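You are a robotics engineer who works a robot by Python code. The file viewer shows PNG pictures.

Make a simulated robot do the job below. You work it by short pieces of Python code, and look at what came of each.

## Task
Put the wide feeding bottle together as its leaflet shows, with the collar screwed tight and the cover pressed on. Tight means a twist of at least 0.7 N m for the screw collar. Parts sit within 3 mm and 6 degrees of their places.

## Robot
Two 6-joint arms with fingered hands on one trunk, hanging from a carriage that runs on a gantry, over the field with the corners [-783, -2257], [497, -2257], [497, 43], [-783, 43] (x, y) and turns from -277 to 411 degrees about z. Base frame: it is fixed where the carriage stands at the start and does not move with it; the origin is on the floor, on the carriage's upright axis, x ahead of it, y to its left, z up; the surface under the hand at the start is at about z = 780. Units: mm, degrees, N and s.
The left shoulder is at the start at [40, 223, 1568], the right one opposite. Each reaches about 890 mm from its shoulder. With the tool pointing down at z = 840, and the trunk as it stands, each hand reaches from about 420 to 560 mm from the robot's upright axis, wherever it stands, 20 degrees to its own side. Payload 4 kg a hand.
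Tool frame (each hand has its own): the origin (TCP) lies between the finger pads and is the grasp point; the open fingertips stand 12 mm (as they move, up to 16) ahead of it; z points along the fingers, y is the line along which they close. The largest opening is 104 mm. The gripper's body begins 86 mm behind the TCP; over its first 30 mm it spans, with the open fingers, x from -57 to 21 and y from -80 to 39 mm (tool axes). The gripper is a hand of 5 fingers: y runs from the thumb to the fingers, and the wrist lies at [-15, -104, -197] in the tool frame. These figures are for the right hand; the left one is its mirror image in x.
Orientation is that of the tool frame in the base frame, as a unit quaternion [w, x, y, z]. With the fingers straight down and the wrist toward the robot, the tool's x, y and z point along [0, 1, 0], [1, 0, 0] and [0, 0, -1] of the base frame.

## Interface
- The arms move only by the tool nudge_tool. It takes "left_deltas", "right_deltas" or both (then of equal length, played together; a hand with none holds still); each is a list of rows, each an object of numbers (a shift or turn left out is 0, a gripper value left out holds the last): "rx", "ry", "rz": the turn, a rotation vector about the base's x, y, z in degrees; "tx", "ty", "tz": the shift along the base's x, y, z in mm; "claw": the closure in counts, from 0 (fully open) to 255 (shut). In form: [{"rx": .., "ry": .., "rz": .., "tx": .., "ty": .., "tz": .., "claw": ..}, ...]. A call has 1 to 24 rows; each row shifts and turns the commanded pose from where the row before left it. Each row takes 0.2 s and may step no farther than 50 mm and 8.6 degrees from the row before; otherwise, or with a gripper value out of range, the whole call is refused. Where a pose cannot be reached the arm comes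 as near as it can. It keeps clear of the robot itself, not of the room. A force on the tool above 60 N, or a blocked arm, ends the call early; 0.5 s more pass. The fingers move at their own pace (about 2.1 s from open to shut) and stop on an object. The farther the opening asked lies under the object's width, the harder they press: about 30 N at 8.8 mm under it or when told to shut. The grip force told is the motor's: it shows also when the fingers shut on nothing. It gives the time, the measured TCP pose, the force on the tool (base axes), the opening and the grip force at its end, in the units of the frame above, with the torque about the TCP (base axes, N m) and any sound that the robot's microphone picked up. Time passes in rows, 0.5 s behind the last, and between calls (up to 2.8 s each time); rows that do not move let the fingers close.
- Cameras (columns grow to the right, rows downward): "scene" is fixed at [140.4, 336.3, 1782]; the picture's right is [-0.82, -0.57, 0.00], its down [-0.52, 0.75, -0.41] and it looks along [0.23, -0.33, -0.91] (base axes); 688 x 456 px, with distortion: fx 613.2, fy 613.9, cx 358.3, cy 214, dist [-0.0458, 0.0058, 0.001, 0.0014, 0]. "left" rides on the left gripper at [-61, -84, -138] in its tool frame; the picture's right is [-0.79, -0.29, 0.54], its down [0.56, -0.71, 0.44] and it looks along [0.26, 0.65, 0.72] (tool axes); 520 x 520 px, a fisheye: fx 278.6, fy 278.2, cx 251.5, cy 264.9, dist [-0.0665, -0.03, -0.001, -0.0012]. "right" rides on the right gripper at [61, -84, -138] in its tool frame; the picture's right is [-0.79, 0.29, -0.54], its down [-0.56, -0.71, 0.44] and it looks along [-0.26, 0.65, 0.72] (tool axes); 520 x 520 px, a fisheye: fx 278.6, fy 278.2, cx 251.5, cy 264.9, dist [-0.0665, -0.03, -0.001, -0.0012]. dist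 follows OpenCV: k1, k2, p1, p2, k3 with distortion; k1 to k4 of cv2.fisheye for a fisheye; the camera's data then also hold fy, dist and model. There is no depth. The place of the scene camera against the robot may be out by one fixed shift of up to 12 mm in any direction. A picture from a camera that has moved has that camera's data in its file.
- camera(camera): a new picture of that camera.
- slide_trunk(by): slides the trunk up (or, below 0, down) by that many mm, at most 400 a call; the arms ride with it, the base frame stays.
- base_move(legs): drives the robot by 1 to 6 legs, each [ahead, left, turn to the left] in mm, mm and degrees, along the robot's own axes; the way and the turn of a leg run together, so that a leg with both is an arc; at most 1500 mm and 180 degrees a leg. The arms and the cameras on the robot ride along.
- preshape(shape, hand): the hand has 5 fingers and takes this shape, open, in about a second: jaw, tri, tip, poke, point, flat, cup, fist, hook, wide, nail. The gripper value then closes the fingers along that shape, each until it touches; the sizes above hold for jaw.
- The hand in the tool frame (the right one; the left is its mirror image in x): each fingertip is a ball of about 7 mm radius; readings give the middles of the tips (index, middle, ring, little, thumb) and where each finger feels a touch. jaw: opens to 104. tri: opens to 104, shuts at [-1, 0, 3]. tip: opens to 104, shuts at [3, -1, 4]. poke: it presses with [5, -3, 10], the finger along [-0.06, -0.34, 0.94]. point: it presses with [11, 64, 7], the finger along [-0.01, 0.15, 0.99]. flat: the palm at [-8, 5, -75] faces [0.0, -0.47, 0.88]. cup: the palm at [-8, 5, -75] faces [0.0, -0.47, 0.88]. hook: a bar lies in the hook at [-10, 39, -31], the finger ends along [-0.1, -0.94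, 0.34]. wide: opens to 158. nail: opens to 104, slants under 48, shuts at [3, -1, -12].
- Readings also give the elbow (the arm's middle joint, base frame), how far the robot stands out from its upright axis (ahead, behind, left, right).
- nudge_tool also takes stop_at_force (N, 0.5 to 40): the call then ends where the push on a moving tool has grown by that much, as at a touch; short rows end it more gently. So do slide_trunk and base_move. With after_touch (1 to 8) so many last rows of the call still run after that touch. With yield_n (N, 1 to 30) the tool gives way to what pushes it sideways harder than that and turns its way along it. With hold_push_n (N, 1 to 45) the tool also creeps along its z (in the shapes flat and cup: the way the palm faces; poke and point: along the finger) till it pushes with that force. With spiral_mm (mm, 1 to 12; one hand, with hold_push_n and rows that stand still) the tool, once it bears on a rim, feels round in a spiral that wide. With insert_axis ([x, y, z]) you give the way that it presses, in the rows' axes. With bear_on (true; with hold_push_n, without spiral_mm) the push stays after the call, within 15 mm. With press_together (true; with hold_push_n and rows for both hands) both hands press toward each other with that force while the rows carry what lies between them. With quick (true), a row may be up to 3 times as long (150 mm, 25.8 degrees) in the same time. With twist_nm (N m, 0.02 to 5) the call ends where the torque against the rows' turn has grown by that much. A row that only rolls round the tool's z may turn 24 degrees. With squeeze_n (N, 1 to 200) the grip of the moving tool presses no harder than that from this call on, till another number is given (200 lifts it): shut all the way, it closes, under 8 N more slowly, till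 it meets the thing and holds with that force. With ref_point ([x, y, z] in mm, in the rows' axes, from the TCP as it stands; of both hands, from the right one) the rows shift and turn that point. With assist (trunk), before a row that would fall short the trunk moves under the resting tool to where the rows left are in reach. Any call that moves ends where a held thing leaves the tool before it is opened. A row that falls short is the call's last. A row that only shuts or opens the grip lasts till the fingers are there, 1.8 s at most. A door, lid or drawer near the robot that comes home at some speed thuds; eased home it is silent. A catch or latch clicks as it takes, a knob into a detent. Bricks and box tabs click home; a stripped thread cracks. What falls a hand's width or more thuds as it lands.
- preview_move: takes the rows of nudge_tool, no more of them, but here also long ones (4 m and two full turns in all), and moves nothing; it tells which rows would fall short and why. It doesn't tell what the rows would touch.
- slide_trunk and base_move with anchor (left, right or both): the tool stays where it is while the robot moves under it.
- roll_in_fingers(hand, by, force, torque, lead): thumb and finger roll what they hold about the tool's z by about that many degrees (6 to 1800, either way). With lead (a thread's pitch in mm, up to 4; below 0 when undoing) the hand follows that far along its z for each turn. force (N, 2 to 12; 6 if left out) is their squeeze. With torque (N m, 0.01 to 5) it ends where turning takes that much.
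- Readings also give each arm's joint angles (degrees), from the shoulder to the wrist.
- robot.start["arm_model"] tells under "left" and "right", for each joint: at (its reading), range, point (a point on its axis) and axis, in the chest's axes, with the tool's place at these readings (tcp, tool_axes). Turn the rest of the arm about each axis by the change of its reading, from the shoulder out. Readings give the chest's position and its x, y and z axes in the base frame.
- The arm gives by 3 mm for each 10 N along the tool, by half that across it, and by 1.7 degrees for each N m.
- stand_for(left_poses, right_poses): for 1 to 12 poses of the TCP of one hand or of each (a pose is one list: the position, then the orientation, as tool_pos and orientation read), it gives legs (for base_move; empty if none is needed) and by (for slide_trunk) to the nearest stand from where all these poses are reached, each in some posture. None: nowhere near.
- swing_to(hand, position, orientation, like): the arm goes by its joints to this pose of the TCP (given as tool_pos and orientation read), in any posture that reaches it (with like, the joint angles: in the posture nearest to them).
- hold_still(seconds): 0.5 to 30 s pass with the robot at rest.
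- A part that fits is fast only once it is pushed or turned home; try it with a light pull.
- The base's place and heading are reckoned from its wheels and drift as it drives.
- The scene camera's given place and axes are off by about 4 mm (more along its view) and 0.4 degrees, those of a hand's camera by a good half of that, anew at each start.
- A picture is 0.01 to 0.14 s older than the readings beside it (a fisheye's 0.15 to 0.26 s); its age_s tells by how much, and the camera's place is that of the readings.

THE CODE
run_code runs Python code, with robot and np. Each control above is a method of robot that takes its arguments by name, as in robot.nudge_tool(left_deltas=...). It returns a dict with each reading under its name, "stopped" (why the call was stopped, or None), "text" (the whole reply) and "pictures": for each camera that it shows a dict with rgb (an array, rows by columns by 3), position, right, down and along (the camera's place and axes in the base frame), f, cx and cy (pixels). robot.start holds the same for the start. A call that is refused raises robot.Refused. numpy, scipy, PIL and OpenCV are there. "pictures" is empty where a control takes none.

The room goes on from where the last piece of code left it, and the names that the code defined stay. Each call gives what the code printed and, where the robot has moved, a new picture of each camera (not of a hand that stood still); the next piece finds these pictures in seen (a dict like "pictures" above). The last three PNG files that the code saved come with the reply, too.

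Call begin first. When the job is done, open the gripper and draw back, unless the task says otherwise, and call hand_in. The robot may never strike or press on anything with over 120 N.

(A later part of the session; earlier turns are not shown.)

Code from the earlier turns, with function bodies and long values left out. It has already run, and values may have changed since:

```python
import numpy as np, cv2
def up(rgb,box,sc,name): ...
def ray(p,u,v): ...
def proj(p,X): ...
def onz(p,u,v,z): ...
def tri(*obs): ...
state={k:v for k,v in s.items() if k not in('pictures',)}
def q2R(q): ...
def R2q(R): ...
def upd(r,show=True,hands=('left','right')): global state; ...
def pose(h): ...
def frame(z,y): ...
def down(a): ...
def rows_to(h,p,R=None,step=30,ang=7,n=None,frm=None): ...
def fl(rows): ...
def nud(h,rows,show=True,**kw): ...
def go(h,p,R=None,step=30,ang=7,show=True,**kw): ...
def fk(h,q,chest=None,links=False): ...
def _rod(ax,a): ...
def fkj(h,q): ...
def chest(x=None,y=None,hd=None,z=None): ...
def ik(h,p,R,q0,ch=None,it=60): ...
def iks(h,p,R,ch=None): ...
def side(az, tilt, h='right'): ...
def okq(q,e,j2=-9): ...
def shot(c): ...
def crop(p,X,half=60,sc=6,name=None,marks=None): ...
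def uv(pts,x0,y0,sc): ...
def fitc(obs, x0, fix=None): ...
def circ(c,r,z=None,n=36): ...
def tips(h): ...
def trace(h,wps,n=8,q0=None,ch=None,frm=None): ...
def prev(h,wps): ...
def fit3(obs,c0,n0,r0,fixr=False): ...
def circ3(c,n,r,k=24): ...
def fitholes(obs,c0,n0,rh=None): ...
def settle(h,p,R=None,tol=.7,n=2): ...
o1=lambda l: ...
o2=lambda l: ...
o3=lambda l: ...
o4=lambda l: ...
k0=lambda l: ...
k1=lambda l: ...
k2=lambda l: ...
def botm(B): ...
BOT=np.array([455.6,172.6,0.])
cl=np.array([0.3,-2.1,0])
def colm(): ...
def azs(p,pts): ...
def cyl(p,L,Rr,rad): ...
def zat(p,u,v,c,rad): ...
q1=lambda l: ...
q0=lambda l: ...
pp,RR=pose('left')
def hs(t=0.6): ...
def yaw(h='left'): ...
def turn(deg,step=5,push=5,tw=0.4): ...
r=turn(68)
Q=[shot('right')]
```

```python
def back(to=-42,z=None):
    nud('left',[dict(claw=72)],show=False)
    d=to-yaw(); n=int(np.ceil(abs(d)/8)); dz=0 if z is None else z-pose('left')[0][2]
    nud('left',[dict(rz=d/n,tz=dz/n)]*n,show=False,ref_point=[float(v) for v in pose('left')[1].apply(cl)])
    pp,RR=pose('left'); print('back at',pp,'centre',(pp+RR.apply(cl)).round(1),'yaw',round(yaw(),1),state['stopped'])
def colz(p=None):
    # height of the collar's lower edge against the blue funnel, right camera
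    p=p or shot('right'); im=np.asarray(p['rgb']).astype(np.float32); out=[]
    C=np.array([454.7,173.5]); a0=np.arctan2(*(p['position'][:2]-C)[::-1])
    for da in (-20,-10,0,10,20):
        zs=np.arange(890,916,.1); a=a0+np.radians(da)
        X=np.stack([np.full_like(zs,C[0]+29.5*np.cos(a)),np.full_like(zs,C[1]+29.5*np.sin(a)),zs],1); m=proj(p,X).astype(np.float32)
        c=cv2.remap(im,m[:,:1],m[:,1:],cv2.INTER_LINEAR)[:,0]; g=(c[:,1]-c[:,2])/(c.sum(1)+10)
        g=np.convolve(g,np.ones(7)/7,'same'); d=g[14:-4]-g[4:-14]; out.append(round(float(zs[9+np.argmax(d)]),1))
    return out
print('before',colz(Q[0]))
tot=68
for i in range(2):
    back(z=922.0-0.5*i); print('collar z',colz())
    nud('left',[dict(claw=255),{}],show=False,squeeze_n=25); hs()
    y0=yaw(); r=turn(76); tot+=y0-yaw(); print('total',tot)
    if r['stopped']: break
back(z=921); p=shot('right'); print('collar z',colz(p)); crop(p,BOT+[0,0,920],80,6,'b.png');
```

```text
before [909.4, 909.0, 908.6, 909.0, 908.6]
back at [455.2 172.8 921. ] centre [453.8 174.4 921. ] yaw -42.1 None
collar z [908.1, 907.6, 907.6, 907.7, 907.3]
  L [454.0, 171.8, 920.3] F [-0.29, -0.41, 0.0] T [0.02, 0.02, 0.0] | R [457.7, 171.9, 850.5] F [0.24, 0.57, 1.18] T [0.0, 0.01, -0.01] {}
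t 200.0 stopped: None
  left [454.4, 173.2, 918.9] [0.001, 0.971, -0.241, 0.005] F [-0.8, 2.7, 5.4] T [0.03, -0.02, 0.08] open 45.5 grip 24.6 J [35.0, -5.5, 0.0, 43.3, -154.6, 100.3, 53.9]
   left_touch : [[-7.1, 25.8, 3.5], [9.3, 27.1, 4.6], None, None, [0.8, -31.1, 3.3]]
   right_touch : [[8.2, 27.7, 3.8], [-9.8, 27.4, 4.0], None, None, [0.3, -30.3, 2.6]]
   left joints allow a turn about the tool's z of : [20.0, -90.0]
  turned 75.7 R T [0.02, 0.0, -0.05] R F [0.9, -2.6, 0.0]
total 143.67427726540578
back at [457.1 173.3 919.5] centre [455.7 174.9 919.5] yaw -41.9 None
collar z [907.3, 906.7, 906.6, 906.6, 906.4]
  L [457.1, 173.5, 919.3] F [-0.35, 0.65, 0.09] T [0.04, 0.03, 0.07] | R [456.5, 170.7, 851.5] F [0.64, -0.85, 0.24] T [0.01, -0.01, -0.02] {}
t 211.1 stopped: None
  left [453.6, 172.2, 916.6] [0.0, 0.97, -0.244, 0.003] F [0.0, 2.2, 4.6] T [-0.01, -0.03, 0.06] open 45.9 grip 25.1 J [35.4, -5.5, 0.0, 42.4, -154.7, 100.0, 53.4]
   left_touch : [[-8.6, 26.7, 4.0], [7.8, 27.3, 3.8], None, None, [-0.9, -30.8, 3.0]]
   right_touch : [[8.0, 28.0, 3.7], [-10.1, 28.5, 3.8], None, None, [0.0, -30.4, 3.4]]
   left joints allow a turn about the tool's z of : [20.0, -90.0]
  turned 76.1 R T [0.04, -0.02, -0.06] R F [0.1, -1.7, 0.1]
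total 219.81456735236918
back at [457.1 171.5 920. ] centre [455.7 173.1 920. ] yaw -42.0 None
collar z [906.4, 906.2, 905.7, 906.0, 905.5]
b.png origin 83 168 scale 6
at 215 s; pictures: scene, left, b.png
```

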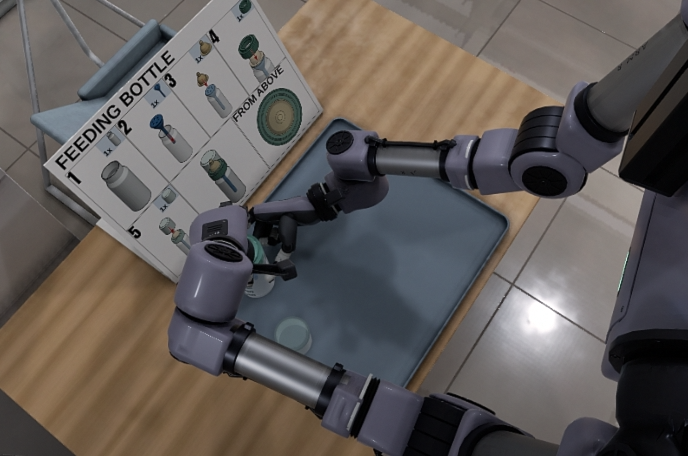

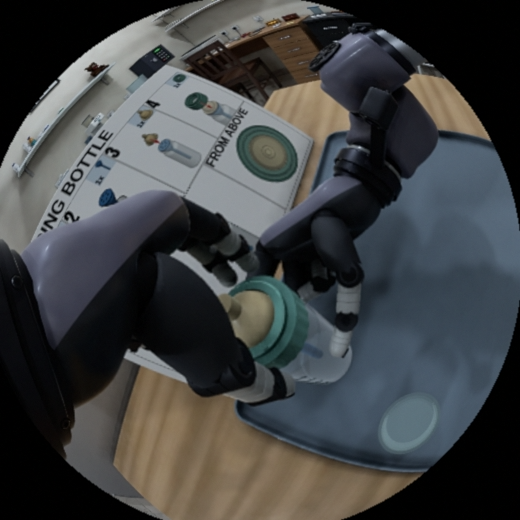

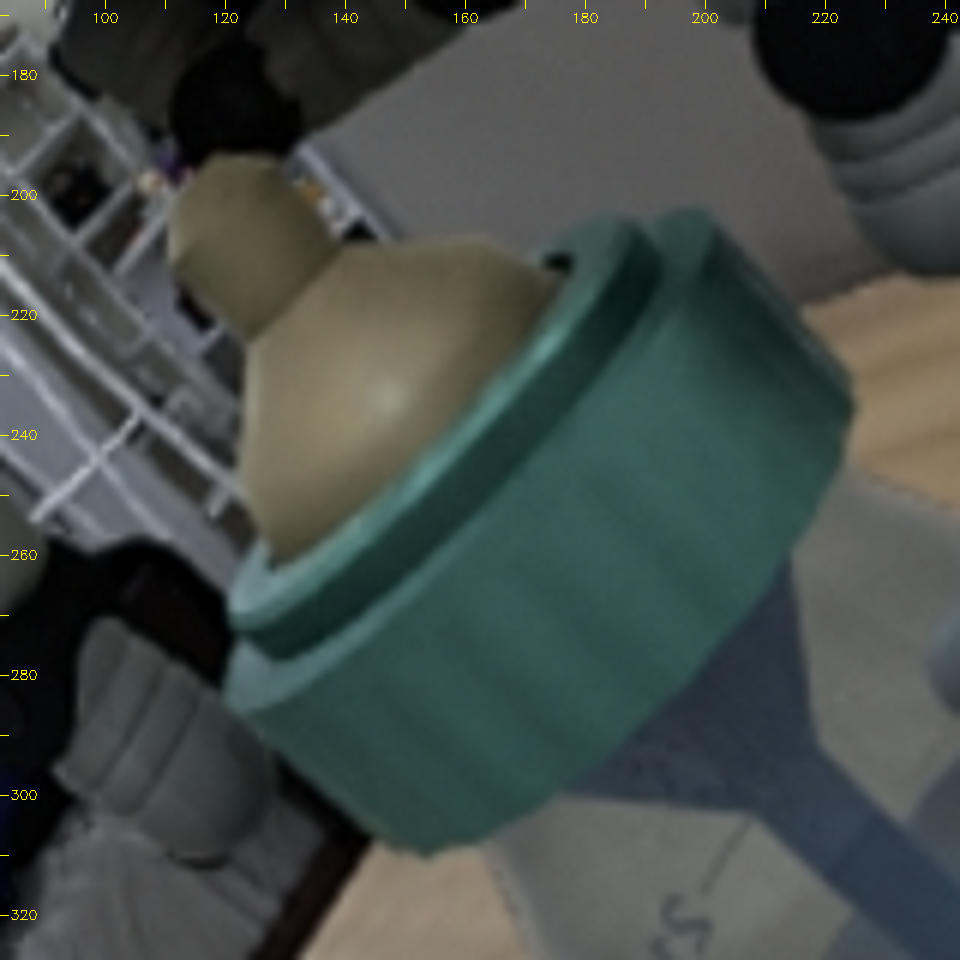

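```python
zt=919.0
for i in range(4):
    nud('left',[dict(claw=255),{}],show=False,squeeze_n=15)
    y0=yaw(); r=turn(72,step=3,push=4,tw=0.3); tot+=y0-yaw(); print('total',tot)
    if r['stopped']: break
    zt-=0.8; back(z=zt); print('collar z',colz())
hs()
p=shot('right'); crop(p,BOT+[0,0,920],80,6,'b.png');
```

```text
t 222.4 stopped: None
  left [453.5, 172.1, 917.4] [0.003, 0.978, -0.208, 0.001] F [-1.8, 0.0, 4.0] T [-0.06, 0.0, 0.07] open 49.0 grip 14.6 J [34.0, -5.1, 0.0, 44.6, -152.9, 99.2, 57.2]
   left_touch : [[-6.9, 25.5, 3.7], [9.0, 26.1, 3.9], None, None, [1.1, -30.9, 3.7]]
   right_touch : [[9.0, 28.9, 3.8], [-10.1, 28.2, 4.6], None, None, [0.5, -30.1, 3.0]]
   left joints allow a turn about the tool's z of : [20.0, -90.0]
  turned 71.9 R T [0.02, 0.07, -0.06] R F [1.4, -0.5, 1.9]
total 291.7302377844739
back at [455.6 172.2 918.5] centre [454.2 173.8 918.5] yaw -42.0 None
collar z [905.8, 905.1, 905.0, 905.1, 904.6]
t 234.5 stopped: None
  left [454.5, 171.7, 916.6] [0.001, 0.978, -0.208, 0.0] F [-1.1, 1.0, 3.6] T [-0.05, 0.03, 0.02] open 49.7 grip 14.3 J [34.3, -5.2, 0.0, 43.8, -153.2, 98.7, 57.0]
   left_touch : [[-7.7, 25.9, 3.9], [7.1, 26.8, 3.7], None, None, [0.4, -30.4, 3.0]]
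   right_touch : [[8.2, 27.6, 4.3], [-10.5, 27.7, 3.7], None, None, [-0.6, -29.6, 3.1]]
   left joints allow a turn about the tool's z of : [20.0, -90.0]
  turned 71.7 R T [-0.01, -0.02, -0.04] R F [1.3, -0.4, 0.3]
total 363.38939954301605
back at [457.5 171.3 917.4] centre [456.1 172.9 917.4] yaw -42.1 None
collar z [904.8, 904.4, 904.4, 904.2, 904.2]
t 246.1 stopped: None
  left [454.0, 171.7, 915.4] [0.003, 0.978, -0.208, 0.001] F [-2.1, -0.1, 4.7] T [0.01, 0.0, 0.07] open 49.7 grip 15.0 J [34.3, -5.1, 0.0, 43.6, -153.0, 98.5, 56.9]
   left_touch : [[-7.7, 25.4, 4.1], [9.0, 24.7, 4.1], None, None, [0.5, -32.5, 2.8]]
   right_touch : [[7.8, 29.1, 3.6], [-9.8, 28.5, 3.5], None, None, [0.5, -29.5, 2.7]]
   left joints allow a turn about the tool's z of : [20.0, -90.0]
  turned 71.9 R T [0.02, -0.01, -0.06] R F [2.2, 0.1, -1.2]
total 435.30464494369744
back at [458.3 172.3 915.7] centre [456.9 173.9 915.7] yaw -41.7 None
collar z [913.1, 904.0, 903.3, 903.5, 903.7]
t 257.7 stopped: None
  left [455.4, 171.4, 916.0] [0.005, 0.979, -0.205, 0.002] F [-1.0, -0.7, 3.6] T [0.01, 0.03, 0.07] open 49.4 grip 15.1 J [34.3, -5.1, 0.0, 43.2, -152.7, 98.2, 56.8]
   left_touch : [[-6.1, 24.9, 3.8], [10.4, 25.1, 4.5], None, None, [0.0, -32.1, 3.2]]
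   right_touch : [[8.5, 29.1, 3.9], [-10.0, 29.5, 4.1], None, None, [-0.2, -29.4, 2.4]]
   left joints allow a turn about the tool's z of : [20.0, -90.0]
  turned 71.7 R T [-0.02, 0.03, -0.11] R F [1.4, 1.5, 0.1]
total 506.96529275416725
back at [457.9 172.9 916.1] centre [456.5 174.5 916.1] yaw -42.2 None
collar z [905.5, 902.9, 902.9, 902.8, 902.9]
  L [457.8, 172.9, 916.0] F [-0.26, 0.01, 0.15] T [-0.01, -0.01, -0.05] | R [456.9, 171.7, 851.0] F [0.55, 0.21, -0.06] T [-0.02, -0.04, 0.0] {}
b.png origin 83 168 scale 6
at 262 s; pictures: scene, left, b.png
```

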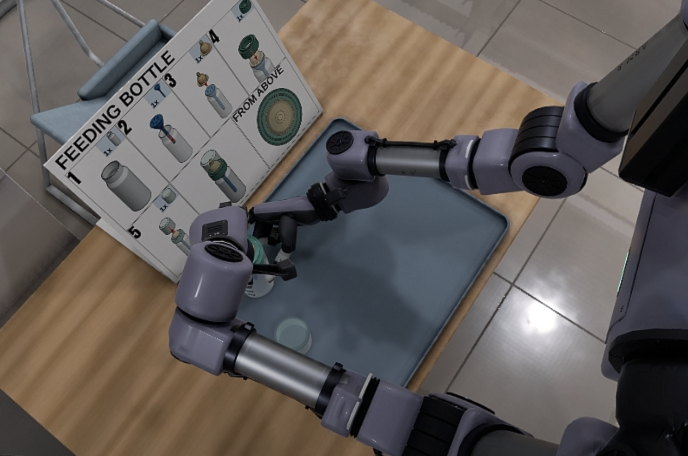

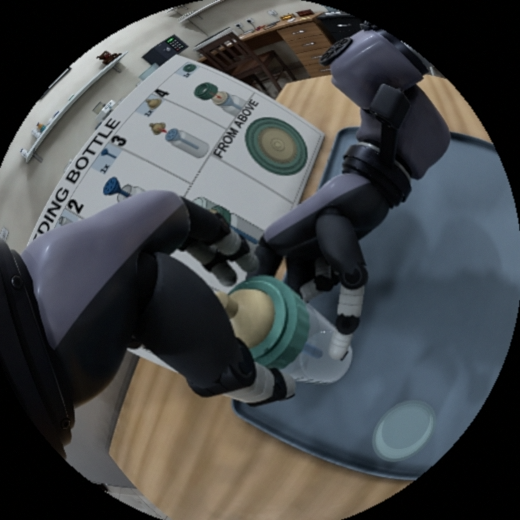

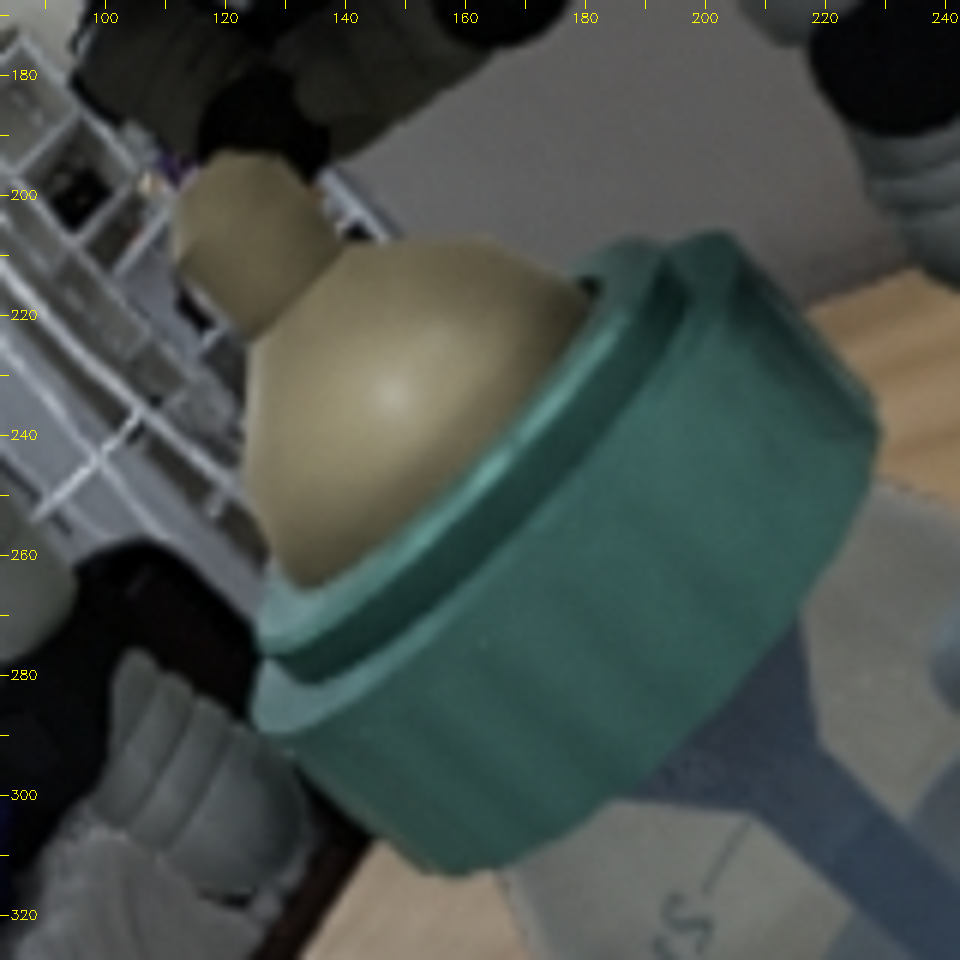

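```python
nud('left',[dict(tx=-1,ty=-0.6)],show=False)
for i in range(4):
    nud('left',[dict(claw=255),{}],show=False,squeeze_n=15)
    y0=yaw(); r=turn(72,step=3,push=4,tw=0.3); tot+=y0-yaw(); print('total',tot)
    if r['stopped']: break
    zt-=0.8; back(z=zt); print('collar z',colz())
hs()
p=shot('right'); crop(p,BOT+[0,0,920],80,6,'b.png');
```

```text
t 267.5 stopped: stopped in row 8 (left hand): the torque grew by the amount asked; the commanded pose is now the measured one
  left [456.5, 172.4, 915.9] [0.0, 0.968, 0.25, 0.002] F [-0.3, 0.3, 1.5] T [0.03, 0.03, 0.24] open 49.7 grip 15.6 J [15.4, -3.6, 0.0, 72.5, -147.5, 77.4, 103.3]
   left_touch : [[-7.8, 26.6, 4.3], [8.2, 26.7, 4.2], None, None, [-1.5, -30.2, 3.6]]
   right_touch : [[9.9, 28.7, 4.9], [-9.9, 28.0, 3.9], None, None, [0.2, -29.8, 2.7]]
   left joints allow a turn about the tool's z of : [70.0, -30.0]
   stopped in row 8 (left hand) : the torque grew by the amount asked; the commanded pose is now the measured one
  turned 18.6 R T [-0.03, -0.03, -0.26] R F [-0.1, -0.9, -0.1]
total 525.5443145657146
  L [456.3, 172.4, 915.9] F [-0.26, 0.12, 1.38] T [-0.01, 0.0, 0.25] | R [457.2, 169.9, 850.8] F [-0.05, -0.1, -0.13] T [0.01, -0.04, -0.24] {}
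b.png origin 81 168 scale 6
at 268 s; pictures: scene, left, b.png
```

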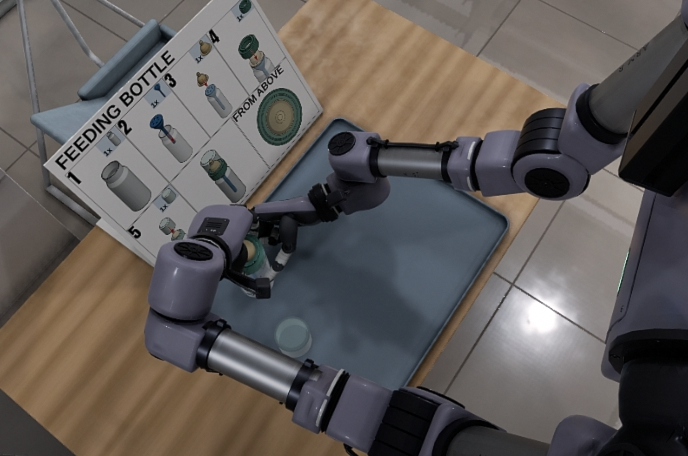

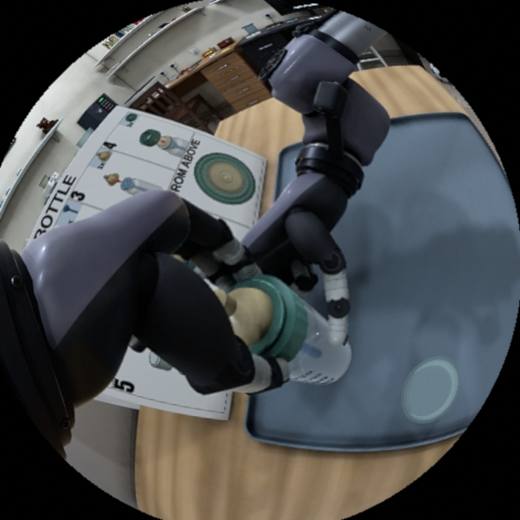

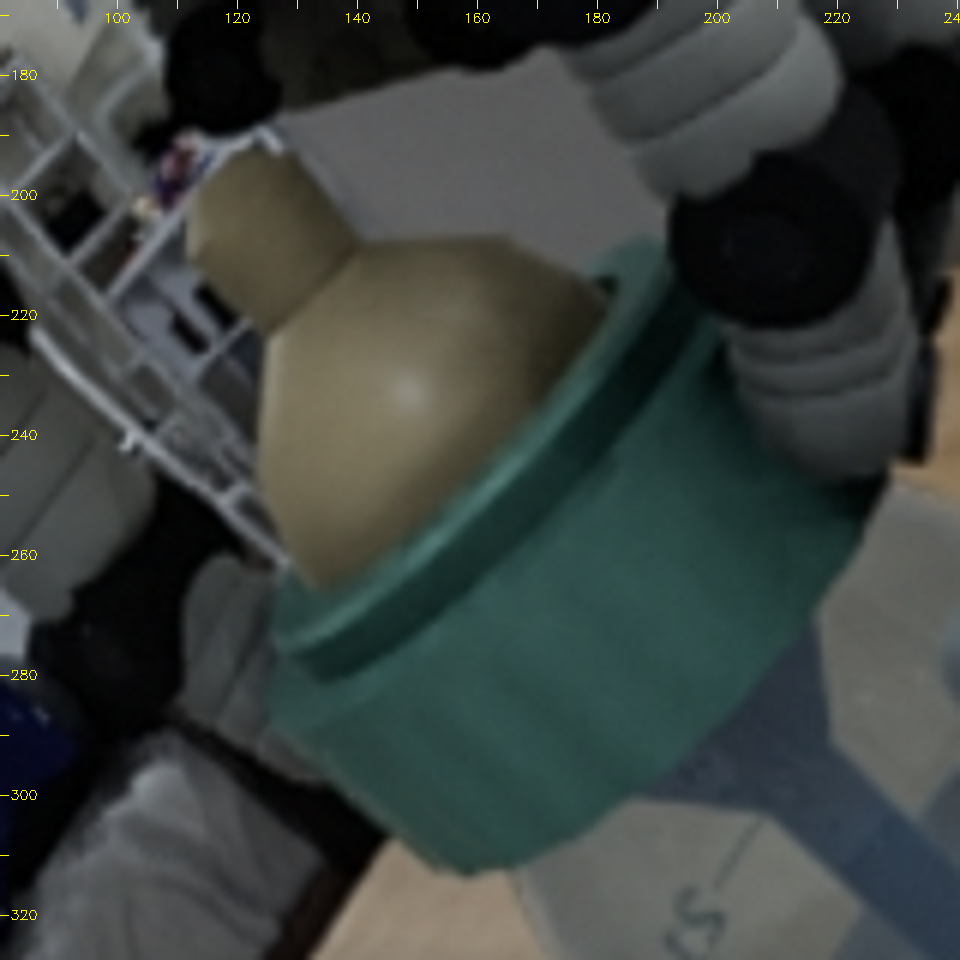

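```python
nud('left',[dict(claw=255),{}],show=False,squeeze_n=200)
nud('right',[dict(claw=255),{}],show=False,squeeze_n=200)
print(state['left_finger_force'],state['right_finger_force'])
for i in range(16):
    T_=max(state['left_ft_torque'][2],-state['right_ft_torque'][2]); st=2.0 if T_<0.6 else 1.2
    r=nud('left',[dict(rz=-st/2)]*2,show=False,ref_point=[float(v) for v in pose('left')[1].apply(cl)])
    print(round(yaw(),1),round(yaw('right'),1),'TL',r['left_ft_torque'],'TR',r['right_ft_torque'],'FL',r['left_force'],r['stopped'],{k:v for k,v in r.items() if 'sound' in k or 'heard' in k})
    if r['stopped'] or (r['left_ft_torque'][2]-r['right_ft_torque'][2])/2>0.9: break
hs(); print(state['text'][:1500])
p=shot('right'); crop(p,BOT+[0,0,900],130,4,'b.png');
```

```text
29.8 30.5
-62.9 8.5 TL [0.06, 0.04, 0.38] TR [-0.01, 0.02, -0.42] FL [-2.0, 0.6, 2.7] None {}
-64.8 8.4 TL [0.03, 0.04, 0.4] TR [0.02, 0.03, -0.42] FL [-1.0, 0.5, -0.4] None {}
-66.7 8.5 TL [0.0, -0.03, 0.43] TR [-0.03, 0.0, -0.47] FL [0.2, 0.1, 0.3] None {}
-68.4 8.4 TL [0.02, 0.0, 0.52] TR [-0.02, -0.03, -0.5] FL [1.3, 0.3, -0.1] None {}
-70.4 8.1 TL [0.02, 0.0, 0.51] TR [-0.05, -0.04, -0.51] FL [0.6, 0.5, 0.0] None {}
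-72.6 8.1 TL [0.01, -0.01, 0.56] TR [0.04, -0.06, -0.57] FL [0.7, 0.7, 0.9] None {}
-74.4 8.0 TL [0.05, -0.03, 0.56] TR [0.0, -0.08, -0.64] FL [1.7, 1.2, 0.7] None {}
-75.5 8.0 TL [0.0, 0.01, 0.61] TR [0.0, -0.04, -0.65] FL [2.6, 0.7, 1.7] None {}
-76.7 8.0 TL [0.0, -0.02, 0.67] TR [-0.01, -0.02, -0.63] FL [0.6, 0.7, -0.1] None {}
-78.1 7.9 TL [0.03, 0.01, 0.73] TR [0.0, -0.07, -0.71] FL [0.5, 1.9, 2.2] None {}
-79.0 7.8 TL [-0.03, 0.0, 0.76] TR [-0.03, -0.05, -0.73] FL [0.3, 1.0, 0.6] None {}
-80.1 7.8 TL [0.01, 0.0, 0.77] TR [0.01, -0.05, -0.81] FL [0.9, 0.7, 0.0] None {}
-81.1 7.8 TL [0.03, 0.03, 0.77] TR [0.0, -0.04, -0.81] FL [0.4, 0.6, -0.1] None {}
-82.3 7.6 TL [0.02, -0.01, 0.87] TR [0.0, -0.05, -0.82] FL [1.0, 0.8, -0.7] None {}
-83.5 7.6 TL [0.0, 0.0, 0.89] TR [0.02, -0.05, -0.85] FL [-0.1, 0.8, 0.5] None {}
-84.6 7.6 TL [-0.01, -0.03, 0.91] TR [-0.03, -0.04, -0.92] FL [-1.3, 0.6, 2.3] None {}
  L [457.1, 172.2, 914.1] F [0.14, 0.97, 2.51] T [0.04, 0.02, 0.87] | R [457.7, 171.0, 850.8] F [-0.18, -0.63, 1.49] T [-0.02, -0.04, -0.87] {}
t: 284.9
left_tool_pos: [457.1, 172.2, 914.1]
left_orientation: [-0.001, 0.999, 0.047, 0.003]
left_force: [0.0, 1.2, 3.0]
left_mean force: [0.14, 0.97, 2.51]
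left_ft_torque: [0.04, 0.02, 0.87]
left_opening: 43.4
left_finger_force: 30.6
left_shape: tri
left_fingertips: [[-8.1, 30.9, 4.1], [10.0, 30.5, 4.8], [27.1, -5.6, -64.9], [42.8, -8.1, -70.9], [-0.7, -34.8, 2.6]]
left_touch: [[-7.6, 27.0, 3.6], [8.5, 26.9, 3.8], -, -, [-1.0, -30.1, 3.7]]
left_joint angles: [23.4, -3.6, 0.0, 60.7, -146.4, 87.9, 82.5]
left_elbow: [147.1, 273.5, 1135.5]
right_tool_pos: [457.7, 171.0, 850.8]
right_orientation: [-0.442, 0.534, 0.609, 0.385]
right_force: [-0.9, -0.3, 1.8]
right_mean force: [-0.18, -0.63, 1.49]
right_ft_torque: [-0.02, -0.04, -0.87]
right_opening: 43.9
right_finger_force: 29.8
right_shape: tri
right_fingertips: [[7.5, 31.9, 3.8], [-9.9, 31.7, 3.8], [-26.6, -5.5, -65.9], [-43.5, -6.8, -70.3], [-0.3, -35.0, 4.0]]
right_touch: [[8.8, 28.6, 4.0], [-10.0, 28.5, 4.3], -, -, [0.0, -31.5, 2.3]]
right_joint angles: [9.2, -7.8, 0.0, 56.5, 86.7, -41.2, -30.9]
right_elbow: [146.7, -114.8, 1108.3]
trunk travel left (down, up): [-613.0, 187.0]
robot x, y, heading: [-7.9, 35.1, 12.2]
stands out: [550.0, 94.0, 282.0, 285.0]
chest position: [-10.0, 33.9, 1440.3]
chest axes: [[0.9785, 0.2061, 0.0002], [-0.2061, 0.9785, 0.0], [-0.0002, -0.0001, 1.0]]
b.png origin 58 144 scale 4
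at 285 s; pictures: scene, left, b.png
```

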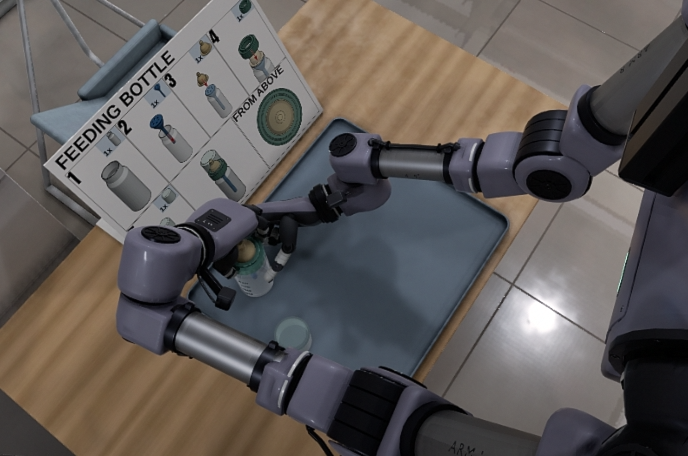

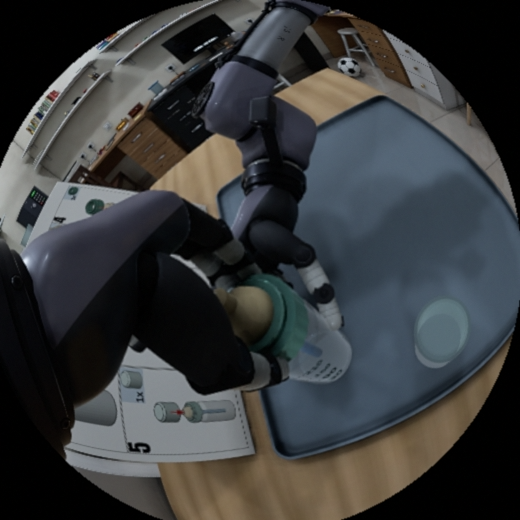

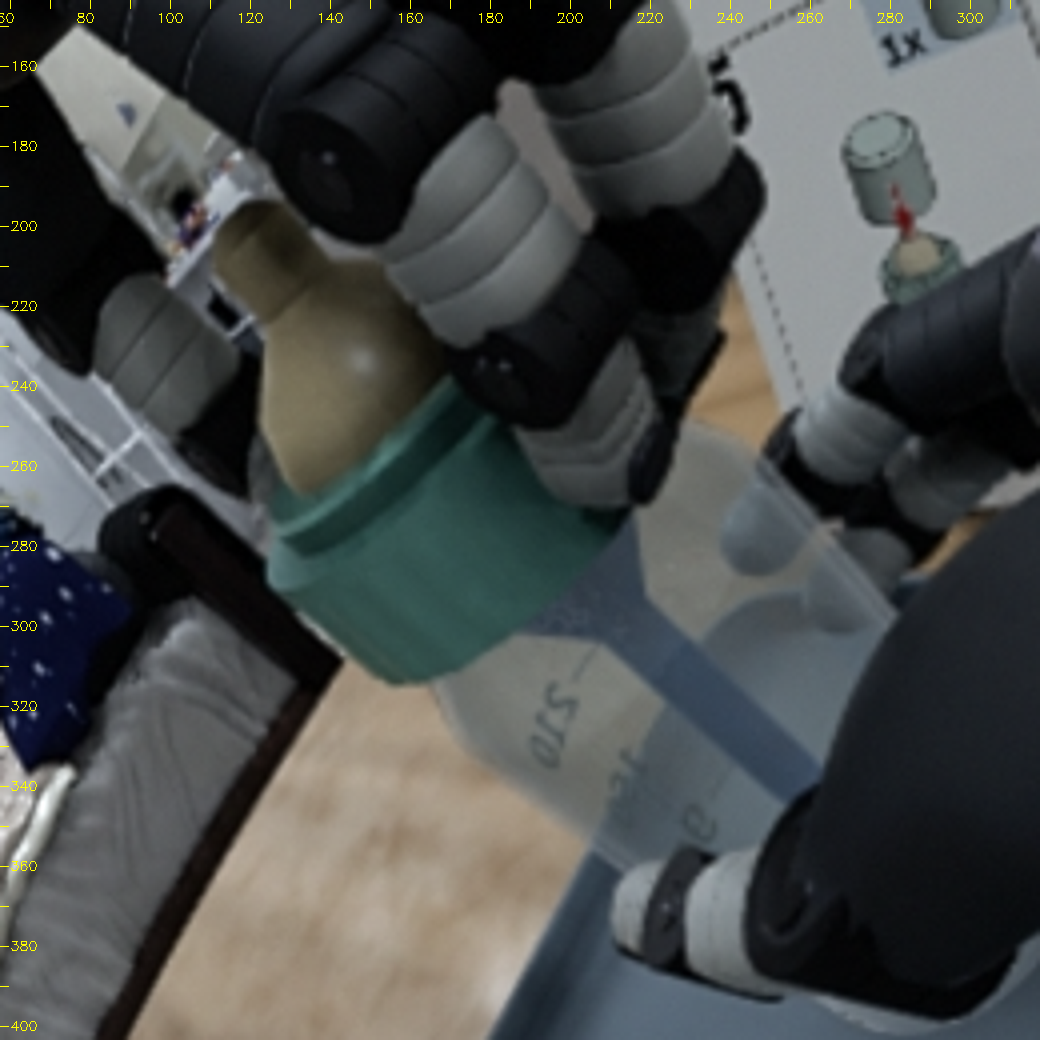

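```python
nud('left',[dict(claw=255),{}],show=False,squeeze_n=10)
r=nud('left',[dict(claw=72),{}])
r=nud('left',[dict(tz=12)]*7)
W=[shot('left')]; Wr=shot('right')
CV=np.array([350,213,815.])
r=go('left',[400,290,960],down(-75),step=20); W.append(shot('left'))
r=go('left',[320,310,920],down(-35),step=20); W.append(shot('left'))
crop(W[1],CV,50,9,'a.png'); crop(W[2],CV,60,8,'b.png'); crop(Wr,CV,60,8,'c.png');
```

```text
t 287.7 stopped: None
  left [456.1, 170.7, 916.4] [0.0, 0.999, 0.032, 0.002] F [0.6, -0.2, -0.2] T [0.02, -0.03, 0.0] open 74.3 grip 0.0 J [24.0, -3.6, 0.0, 59.7, -146.5, 88.6, 80.9]
   left_mean force : [0.18, 0.09, 0.26]
   right_mean force : [-0.77, 0.29, 3.43]
   right_touch : [[8.1, 28.6, 4.1], [-10.0, 29.0, 4.2], None, None, [-1.1, -30.0, 2.8]]
   left joints allow a turn about the tool's z of : [50.0, -60.0]
t 289.6 stopped: None
  left [455.4, 171.3, 999.5] [0.001, 0.999, 0.032, 0.003] F [-0.2, -0.6, -0.2] T [-0.01, 0.01, -0.02] open 74.3 grip 0.1 J [24.6, -4.2, 0.0, 74.5, -146.3, 101.3, 89.7]
   right_touch : [[7.5, 28.9, 4.6], [-10.2, 29.2, 4.9], None, None, [-0.8, -30.5, 3.4]]
   left joints allow a turn about the tool's z of : [30.0, -50.0]
t 291.5 stopped: None
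  left [401.3, 289.2, 958.3] [0.002, 0.991, 0.13, 0.0] F [-0.8, 0.0, -0.7] T [0.03, 0.01, 0.01] open 74.3 grip 0.0 J [15.1, 13.1, 0.0, 79.0, -130.2, 93.1, 93.1]
   right_touch : [[9.6, 29.0, 3.6], [-9.8, 27.2, 3.9], None, None, [0.4, -30.6, 3.6]]
   left joints allow a turn about the tool's z of : [40.0, -70.0]
t 293.4 stopped: None
  left [319.0, 311.1, 921.6] [0.0, 0.888, 0.461, -0.003] F [0.8, 0.3, 0.0] T [-0.01, 0.0, 0.04] open 74.3 grip 0.1 J [-9.9, 22.6, 0.0, 100.0, -130.2, 63.7, 130.2]
   right_touch : [[9.1, 29.2, 4.2], [-10.5, 28.2, 3.4], None, None, [0.0, -29.8, 3.0]]
   left joints allow a turn about the tool's z of : [80.0, -30.0]
a.png origin 307 230 scale 9
b.png origin 272 195 scale 8
c.png origin 117 396 scale 8
at 293 s; pictures: scene, left, a.png, b.png, c.png
```

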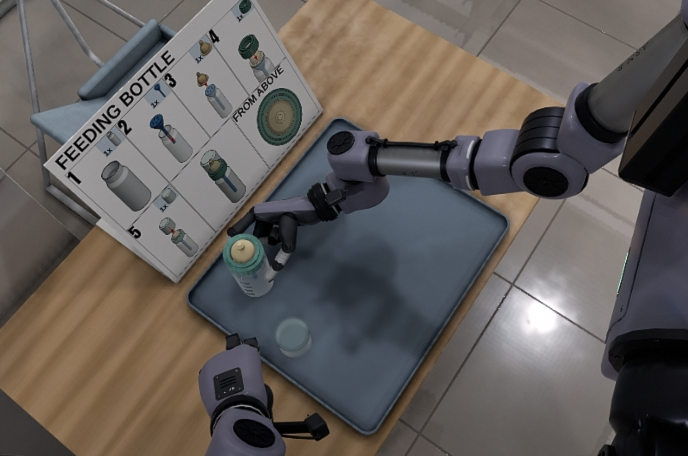

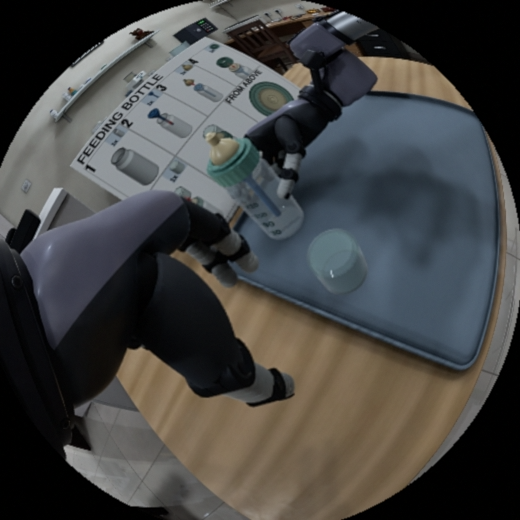

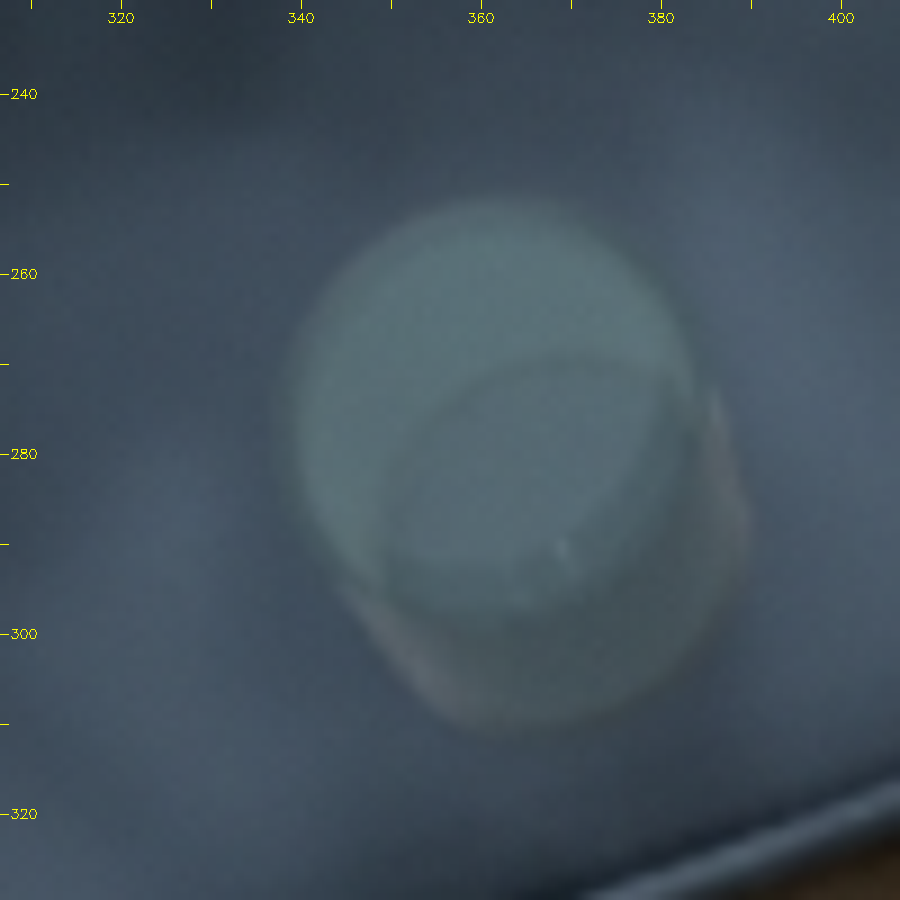

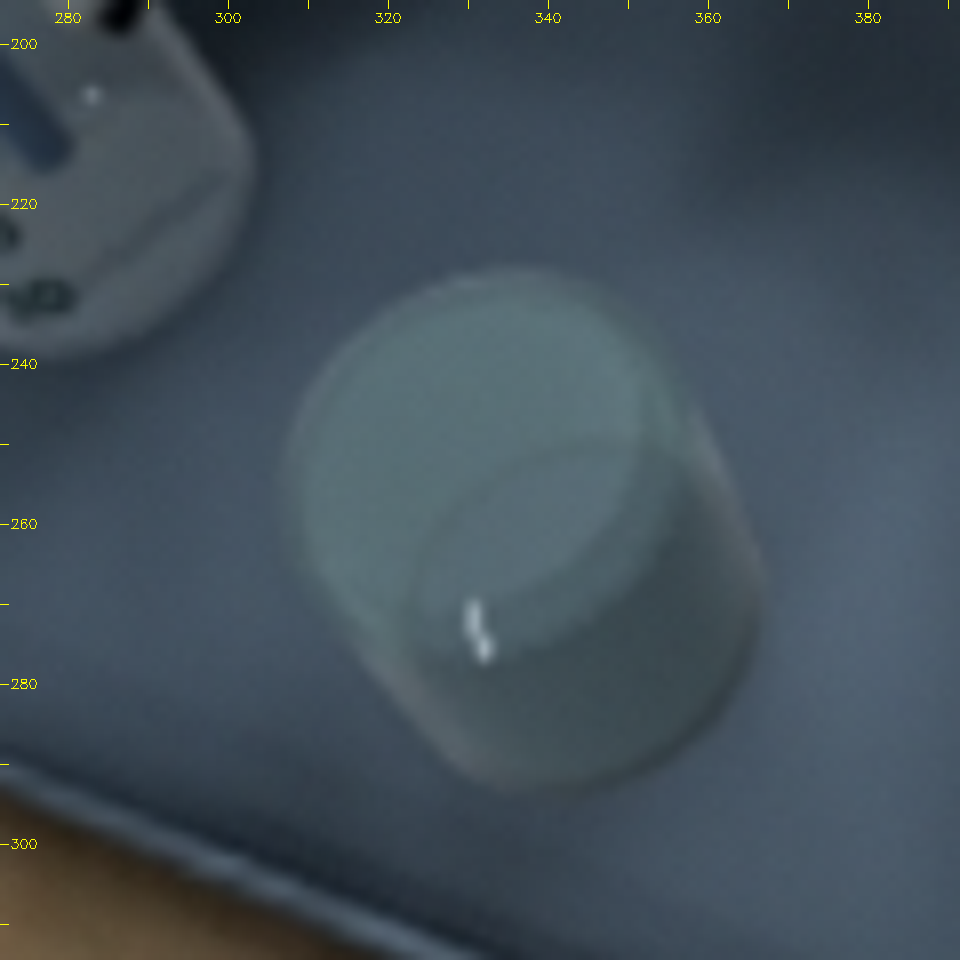

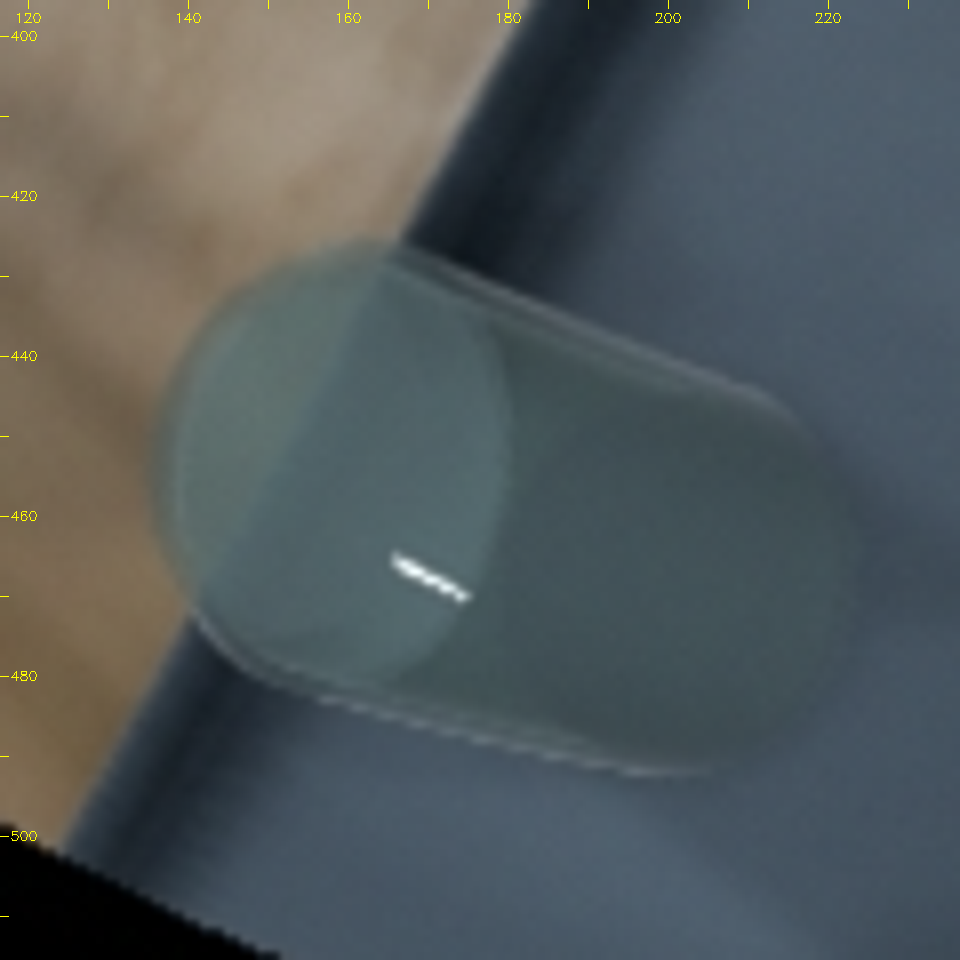

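```python
w1=lambda l:(W[1],uv(l,307,230,9)); w2=lambda l:(W[2],uv(l,272,195,8)); w3=lambda l:(Wr,uv(l,117,396,8))
print('top outer',fitc([w1([(278,430),(310,310),(400,230),(510,196),(610,228),(680,320),(690,460),(600,590),(490,632)]),w2([(280,480),(320,365),(420,288),(520,265),(610,298),(680,480),(610,600),(500,660)]),w3([(147,480),(180,350),(270,265),(370,238),(510,440),(480,580),(410,670)])],[350,213,835,27]))
print('top flat',fitc([w1([(300,430),(360,305),(500,228),(610,260),(655,380),(600,500),(470,565)]),w2([(305,490),(370,360),(510,300),(600,325),(643,420),(590,540),(480,600)])],[350,213,840,23]))
print('rim',fitc([w1([(752,540),(705,645),(610,715),(510,737),(450,720)]),w2([(767,600),(730,700),(640,772),(550,798),(480,785)]),w3([(790,412),(850,500),(864,580),(830,680),(740,762),(660,777)])],[350,213,785,27]))
print(cyl(Wr,uv([(330,700),(480,742),(640,777)],117,396,8),uv([(450,260),(600,325),(760,390)],117,396,8),27),azs(Wr,uv([(330,700),(480,742),(640,777),(450,260),(600,325),(760,390)],117,396,8)))
print(tips('right'))
```

```text
top outer (array([343.9, 216.1, 831.5,  28. ]), 0.93)
top flat (array([343.4, 215.7, 834.5,  21.9]), 0.78)
rim (array([343.7, 215.4, 787. ,  28.3]), 0.49)
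(array([345.7, 209.8]), np.float64(106.5), np.float64(170.3)) [115.397812   115.52671061 115.62077766  97.3764557   97.41865507
  97.5879273 ]
[[489.25446787 182.49414476 857.80053226]
 [490.44092096 176.63076911 841.55389707]
 [463.6818519   99.80097664 847.14542747]
 [463.83953669  90.24581493 832.4711636 ]
 [424.02057072 168.50678474 850.9644206 ]]
at 293 s; pictures: none, as the robot has not moved
```

```python
CV=np.array([343.7,215.6,0.]); RV=down(-60); cv_=np.array([0.3,-1.8,0])
tg=CV-RV.apply(cv_)
trace('left',[(tg+[0,0,900],RV),(tg+[0,0,823],RV)],n=2)
r=nud('left',[dict(claw=66)],show=False)
r=go('left',tg+[0,0,905],RV,step=15,show=False)
r=go('left',tg+[0,0,865],RV,step=10,stop_at_force=3)
p=shot('left'); crop(p,CV+[0,0,820],70,6,'a.png',np.vstack([circ(CV+[0,0,831],28),circ(CV+[0,0,787],28.3)]));
```

```text
left 2 [  -2.2    5.5   91.1 -138.8   78.3  104.1] 0
    left 2 [  -0.8    4.1   74.8 -137.    67.1   93.6] 0
t 298.0 stopped: None
  left [345.1, 213.0, 866.4] [0.0, 0.966, 0.259, 0.0] F [-0.1, 0.3, 0.3] T [0.03, -0.01, 0.01] open 76.5 grip 0.1 J [-1.9, 4.8, 0.0, 84.7, -138.5, 73.7, 99.9]
   right_touch : [[8.8, 28.8, 4.2], [-9.6, 27.7, 4.7], None, None, [0.5, -30.2, 3.1]]
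   left joints allow a turn about the tool's z of : [80.0, -50.0]
a.png origin 221 272 scale 6
at 298 s; pictures: scene, left, a.png
```

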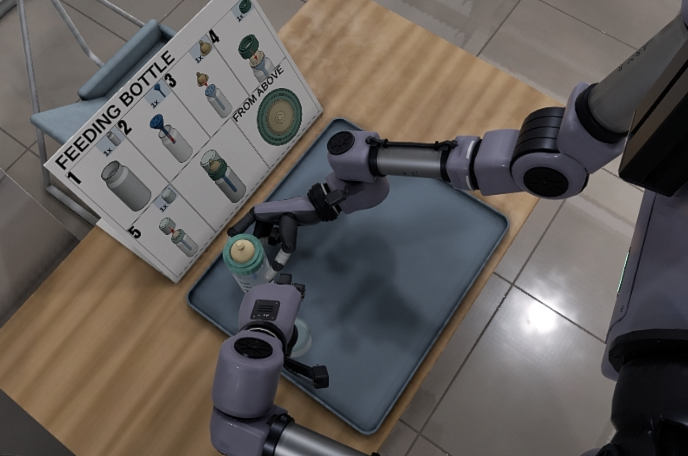

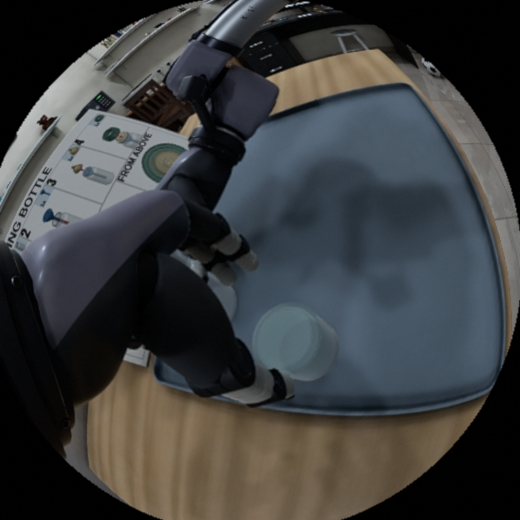

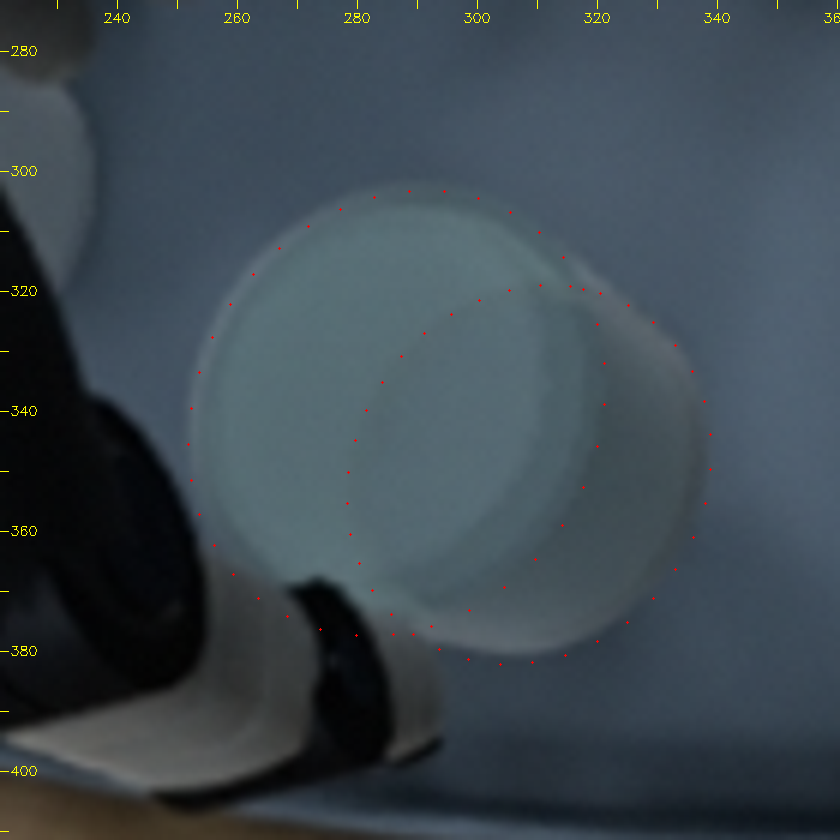

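```python
r=nud('left',[dict(tz=-6.2)]*7,stop_at_force=3)
r=nud('left',[dict(claw=255),{},{},{}],squeeze_n=5,show=False)
r=nud('left',[dict(claw=255),{}],squeeze_n=20); print(state['left_fingertips'])
pg,Rg=pose('left')
r=nud('left',[dict(tz=8)]*5)
p=shot('left'); pp,RR=pose('left'); h0=pg[2]
crop(p,pp+[0,0,-10],70,6,'a.png',pp+RR.apply(np.vstack([circ(cv_+[0,0,h0-831],28),circ(cv_+[0,0,h0-787],28.3)])));
crop(shot('right'),pp+[0,0,-10],70,6,'b.png');
```

```text
t 300.2 stopped: None
  left [343.4, 212.7, 822.7] [0.0, 0.966, 0.259, 0.0] F [-0.9, 0.6, -0.5] T [-0.03, -0.01, -0.01] open 76.5 grip 0.1 J [-0.7, 4.0, 0.0, 74.7, -137.3, 67.2, 93.7]
   right_touch : [[9.4, 28.8, 4.5], [-10.1, 27.9, 3.4], None, None, [0.4, -30.1, 3.7]]
   left joints allow a turn about the tool's z of : [80.0, -50.0]
t 303.6 stopped: None
  left [343.4, 212.7, 822.8] [0.0, 0.966, 0.259, 0.0] F [0.8, 0.1, -0.5] T [-0.01, 0.02, 0.01] open 43.9 grip 20.2 J [-0.7, 4.0, 0.0, 74.8, -137.3, 67.2, 93.7]
   left_mean force : [0.21, 0.16, 0.15]
   left_touch : [[-8.1, 26.1, 4.3], [8.2, 26.3, 3.9], None, None, [-0.6, -27.2, 3.4]]
   right_mean force : [-0.59, -0.1, 0.76]
   right_touch : [[8.7, 29.1, 4.5], [-9.9, 27.6, 3.8], None, None, [0.4, -30.4, 3.0]]
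   left joints allow a turn about the tool's z of : [80.0, -50.0]
[[-7.7, 30.6, 4.1], [10.0, 29.6, 4.7], [27.1, -4.2, -65.8], [44.0, -7.3, -69.6], [0.2, -32.6, 3.0]]
t 305.1 stopped: None
  left [344.2, 211.7, 863.0] [-0.001, 0.966, 0.259, 0.0] F [1.1, -0.1, 0.3] T [0.01, 0.0, -0.03] open 43.9 grip 20.3 J [-2.0, 4.5, 0.0, 83.9, -138.7, 73.0, 99.3]
   left_touch : [[-7.5, 25.8, 4.5], [7.5, 25.8, 4.5], None, None, [-0.2, -27.1, 2.9]]
   right_touch : [[8.9, 28.5, 3.5], [-9.9, 27.9, 4.3], None, None, [-0.4, -29.8, 3.5]]
   left joints allow a turn about the tool's z of : [80.0, -50.0]
a.png origin 192 256 scale 6
b.png origin 64 375 scale 6
at 305 s; pictures: scene, left, a.png, b.png
```

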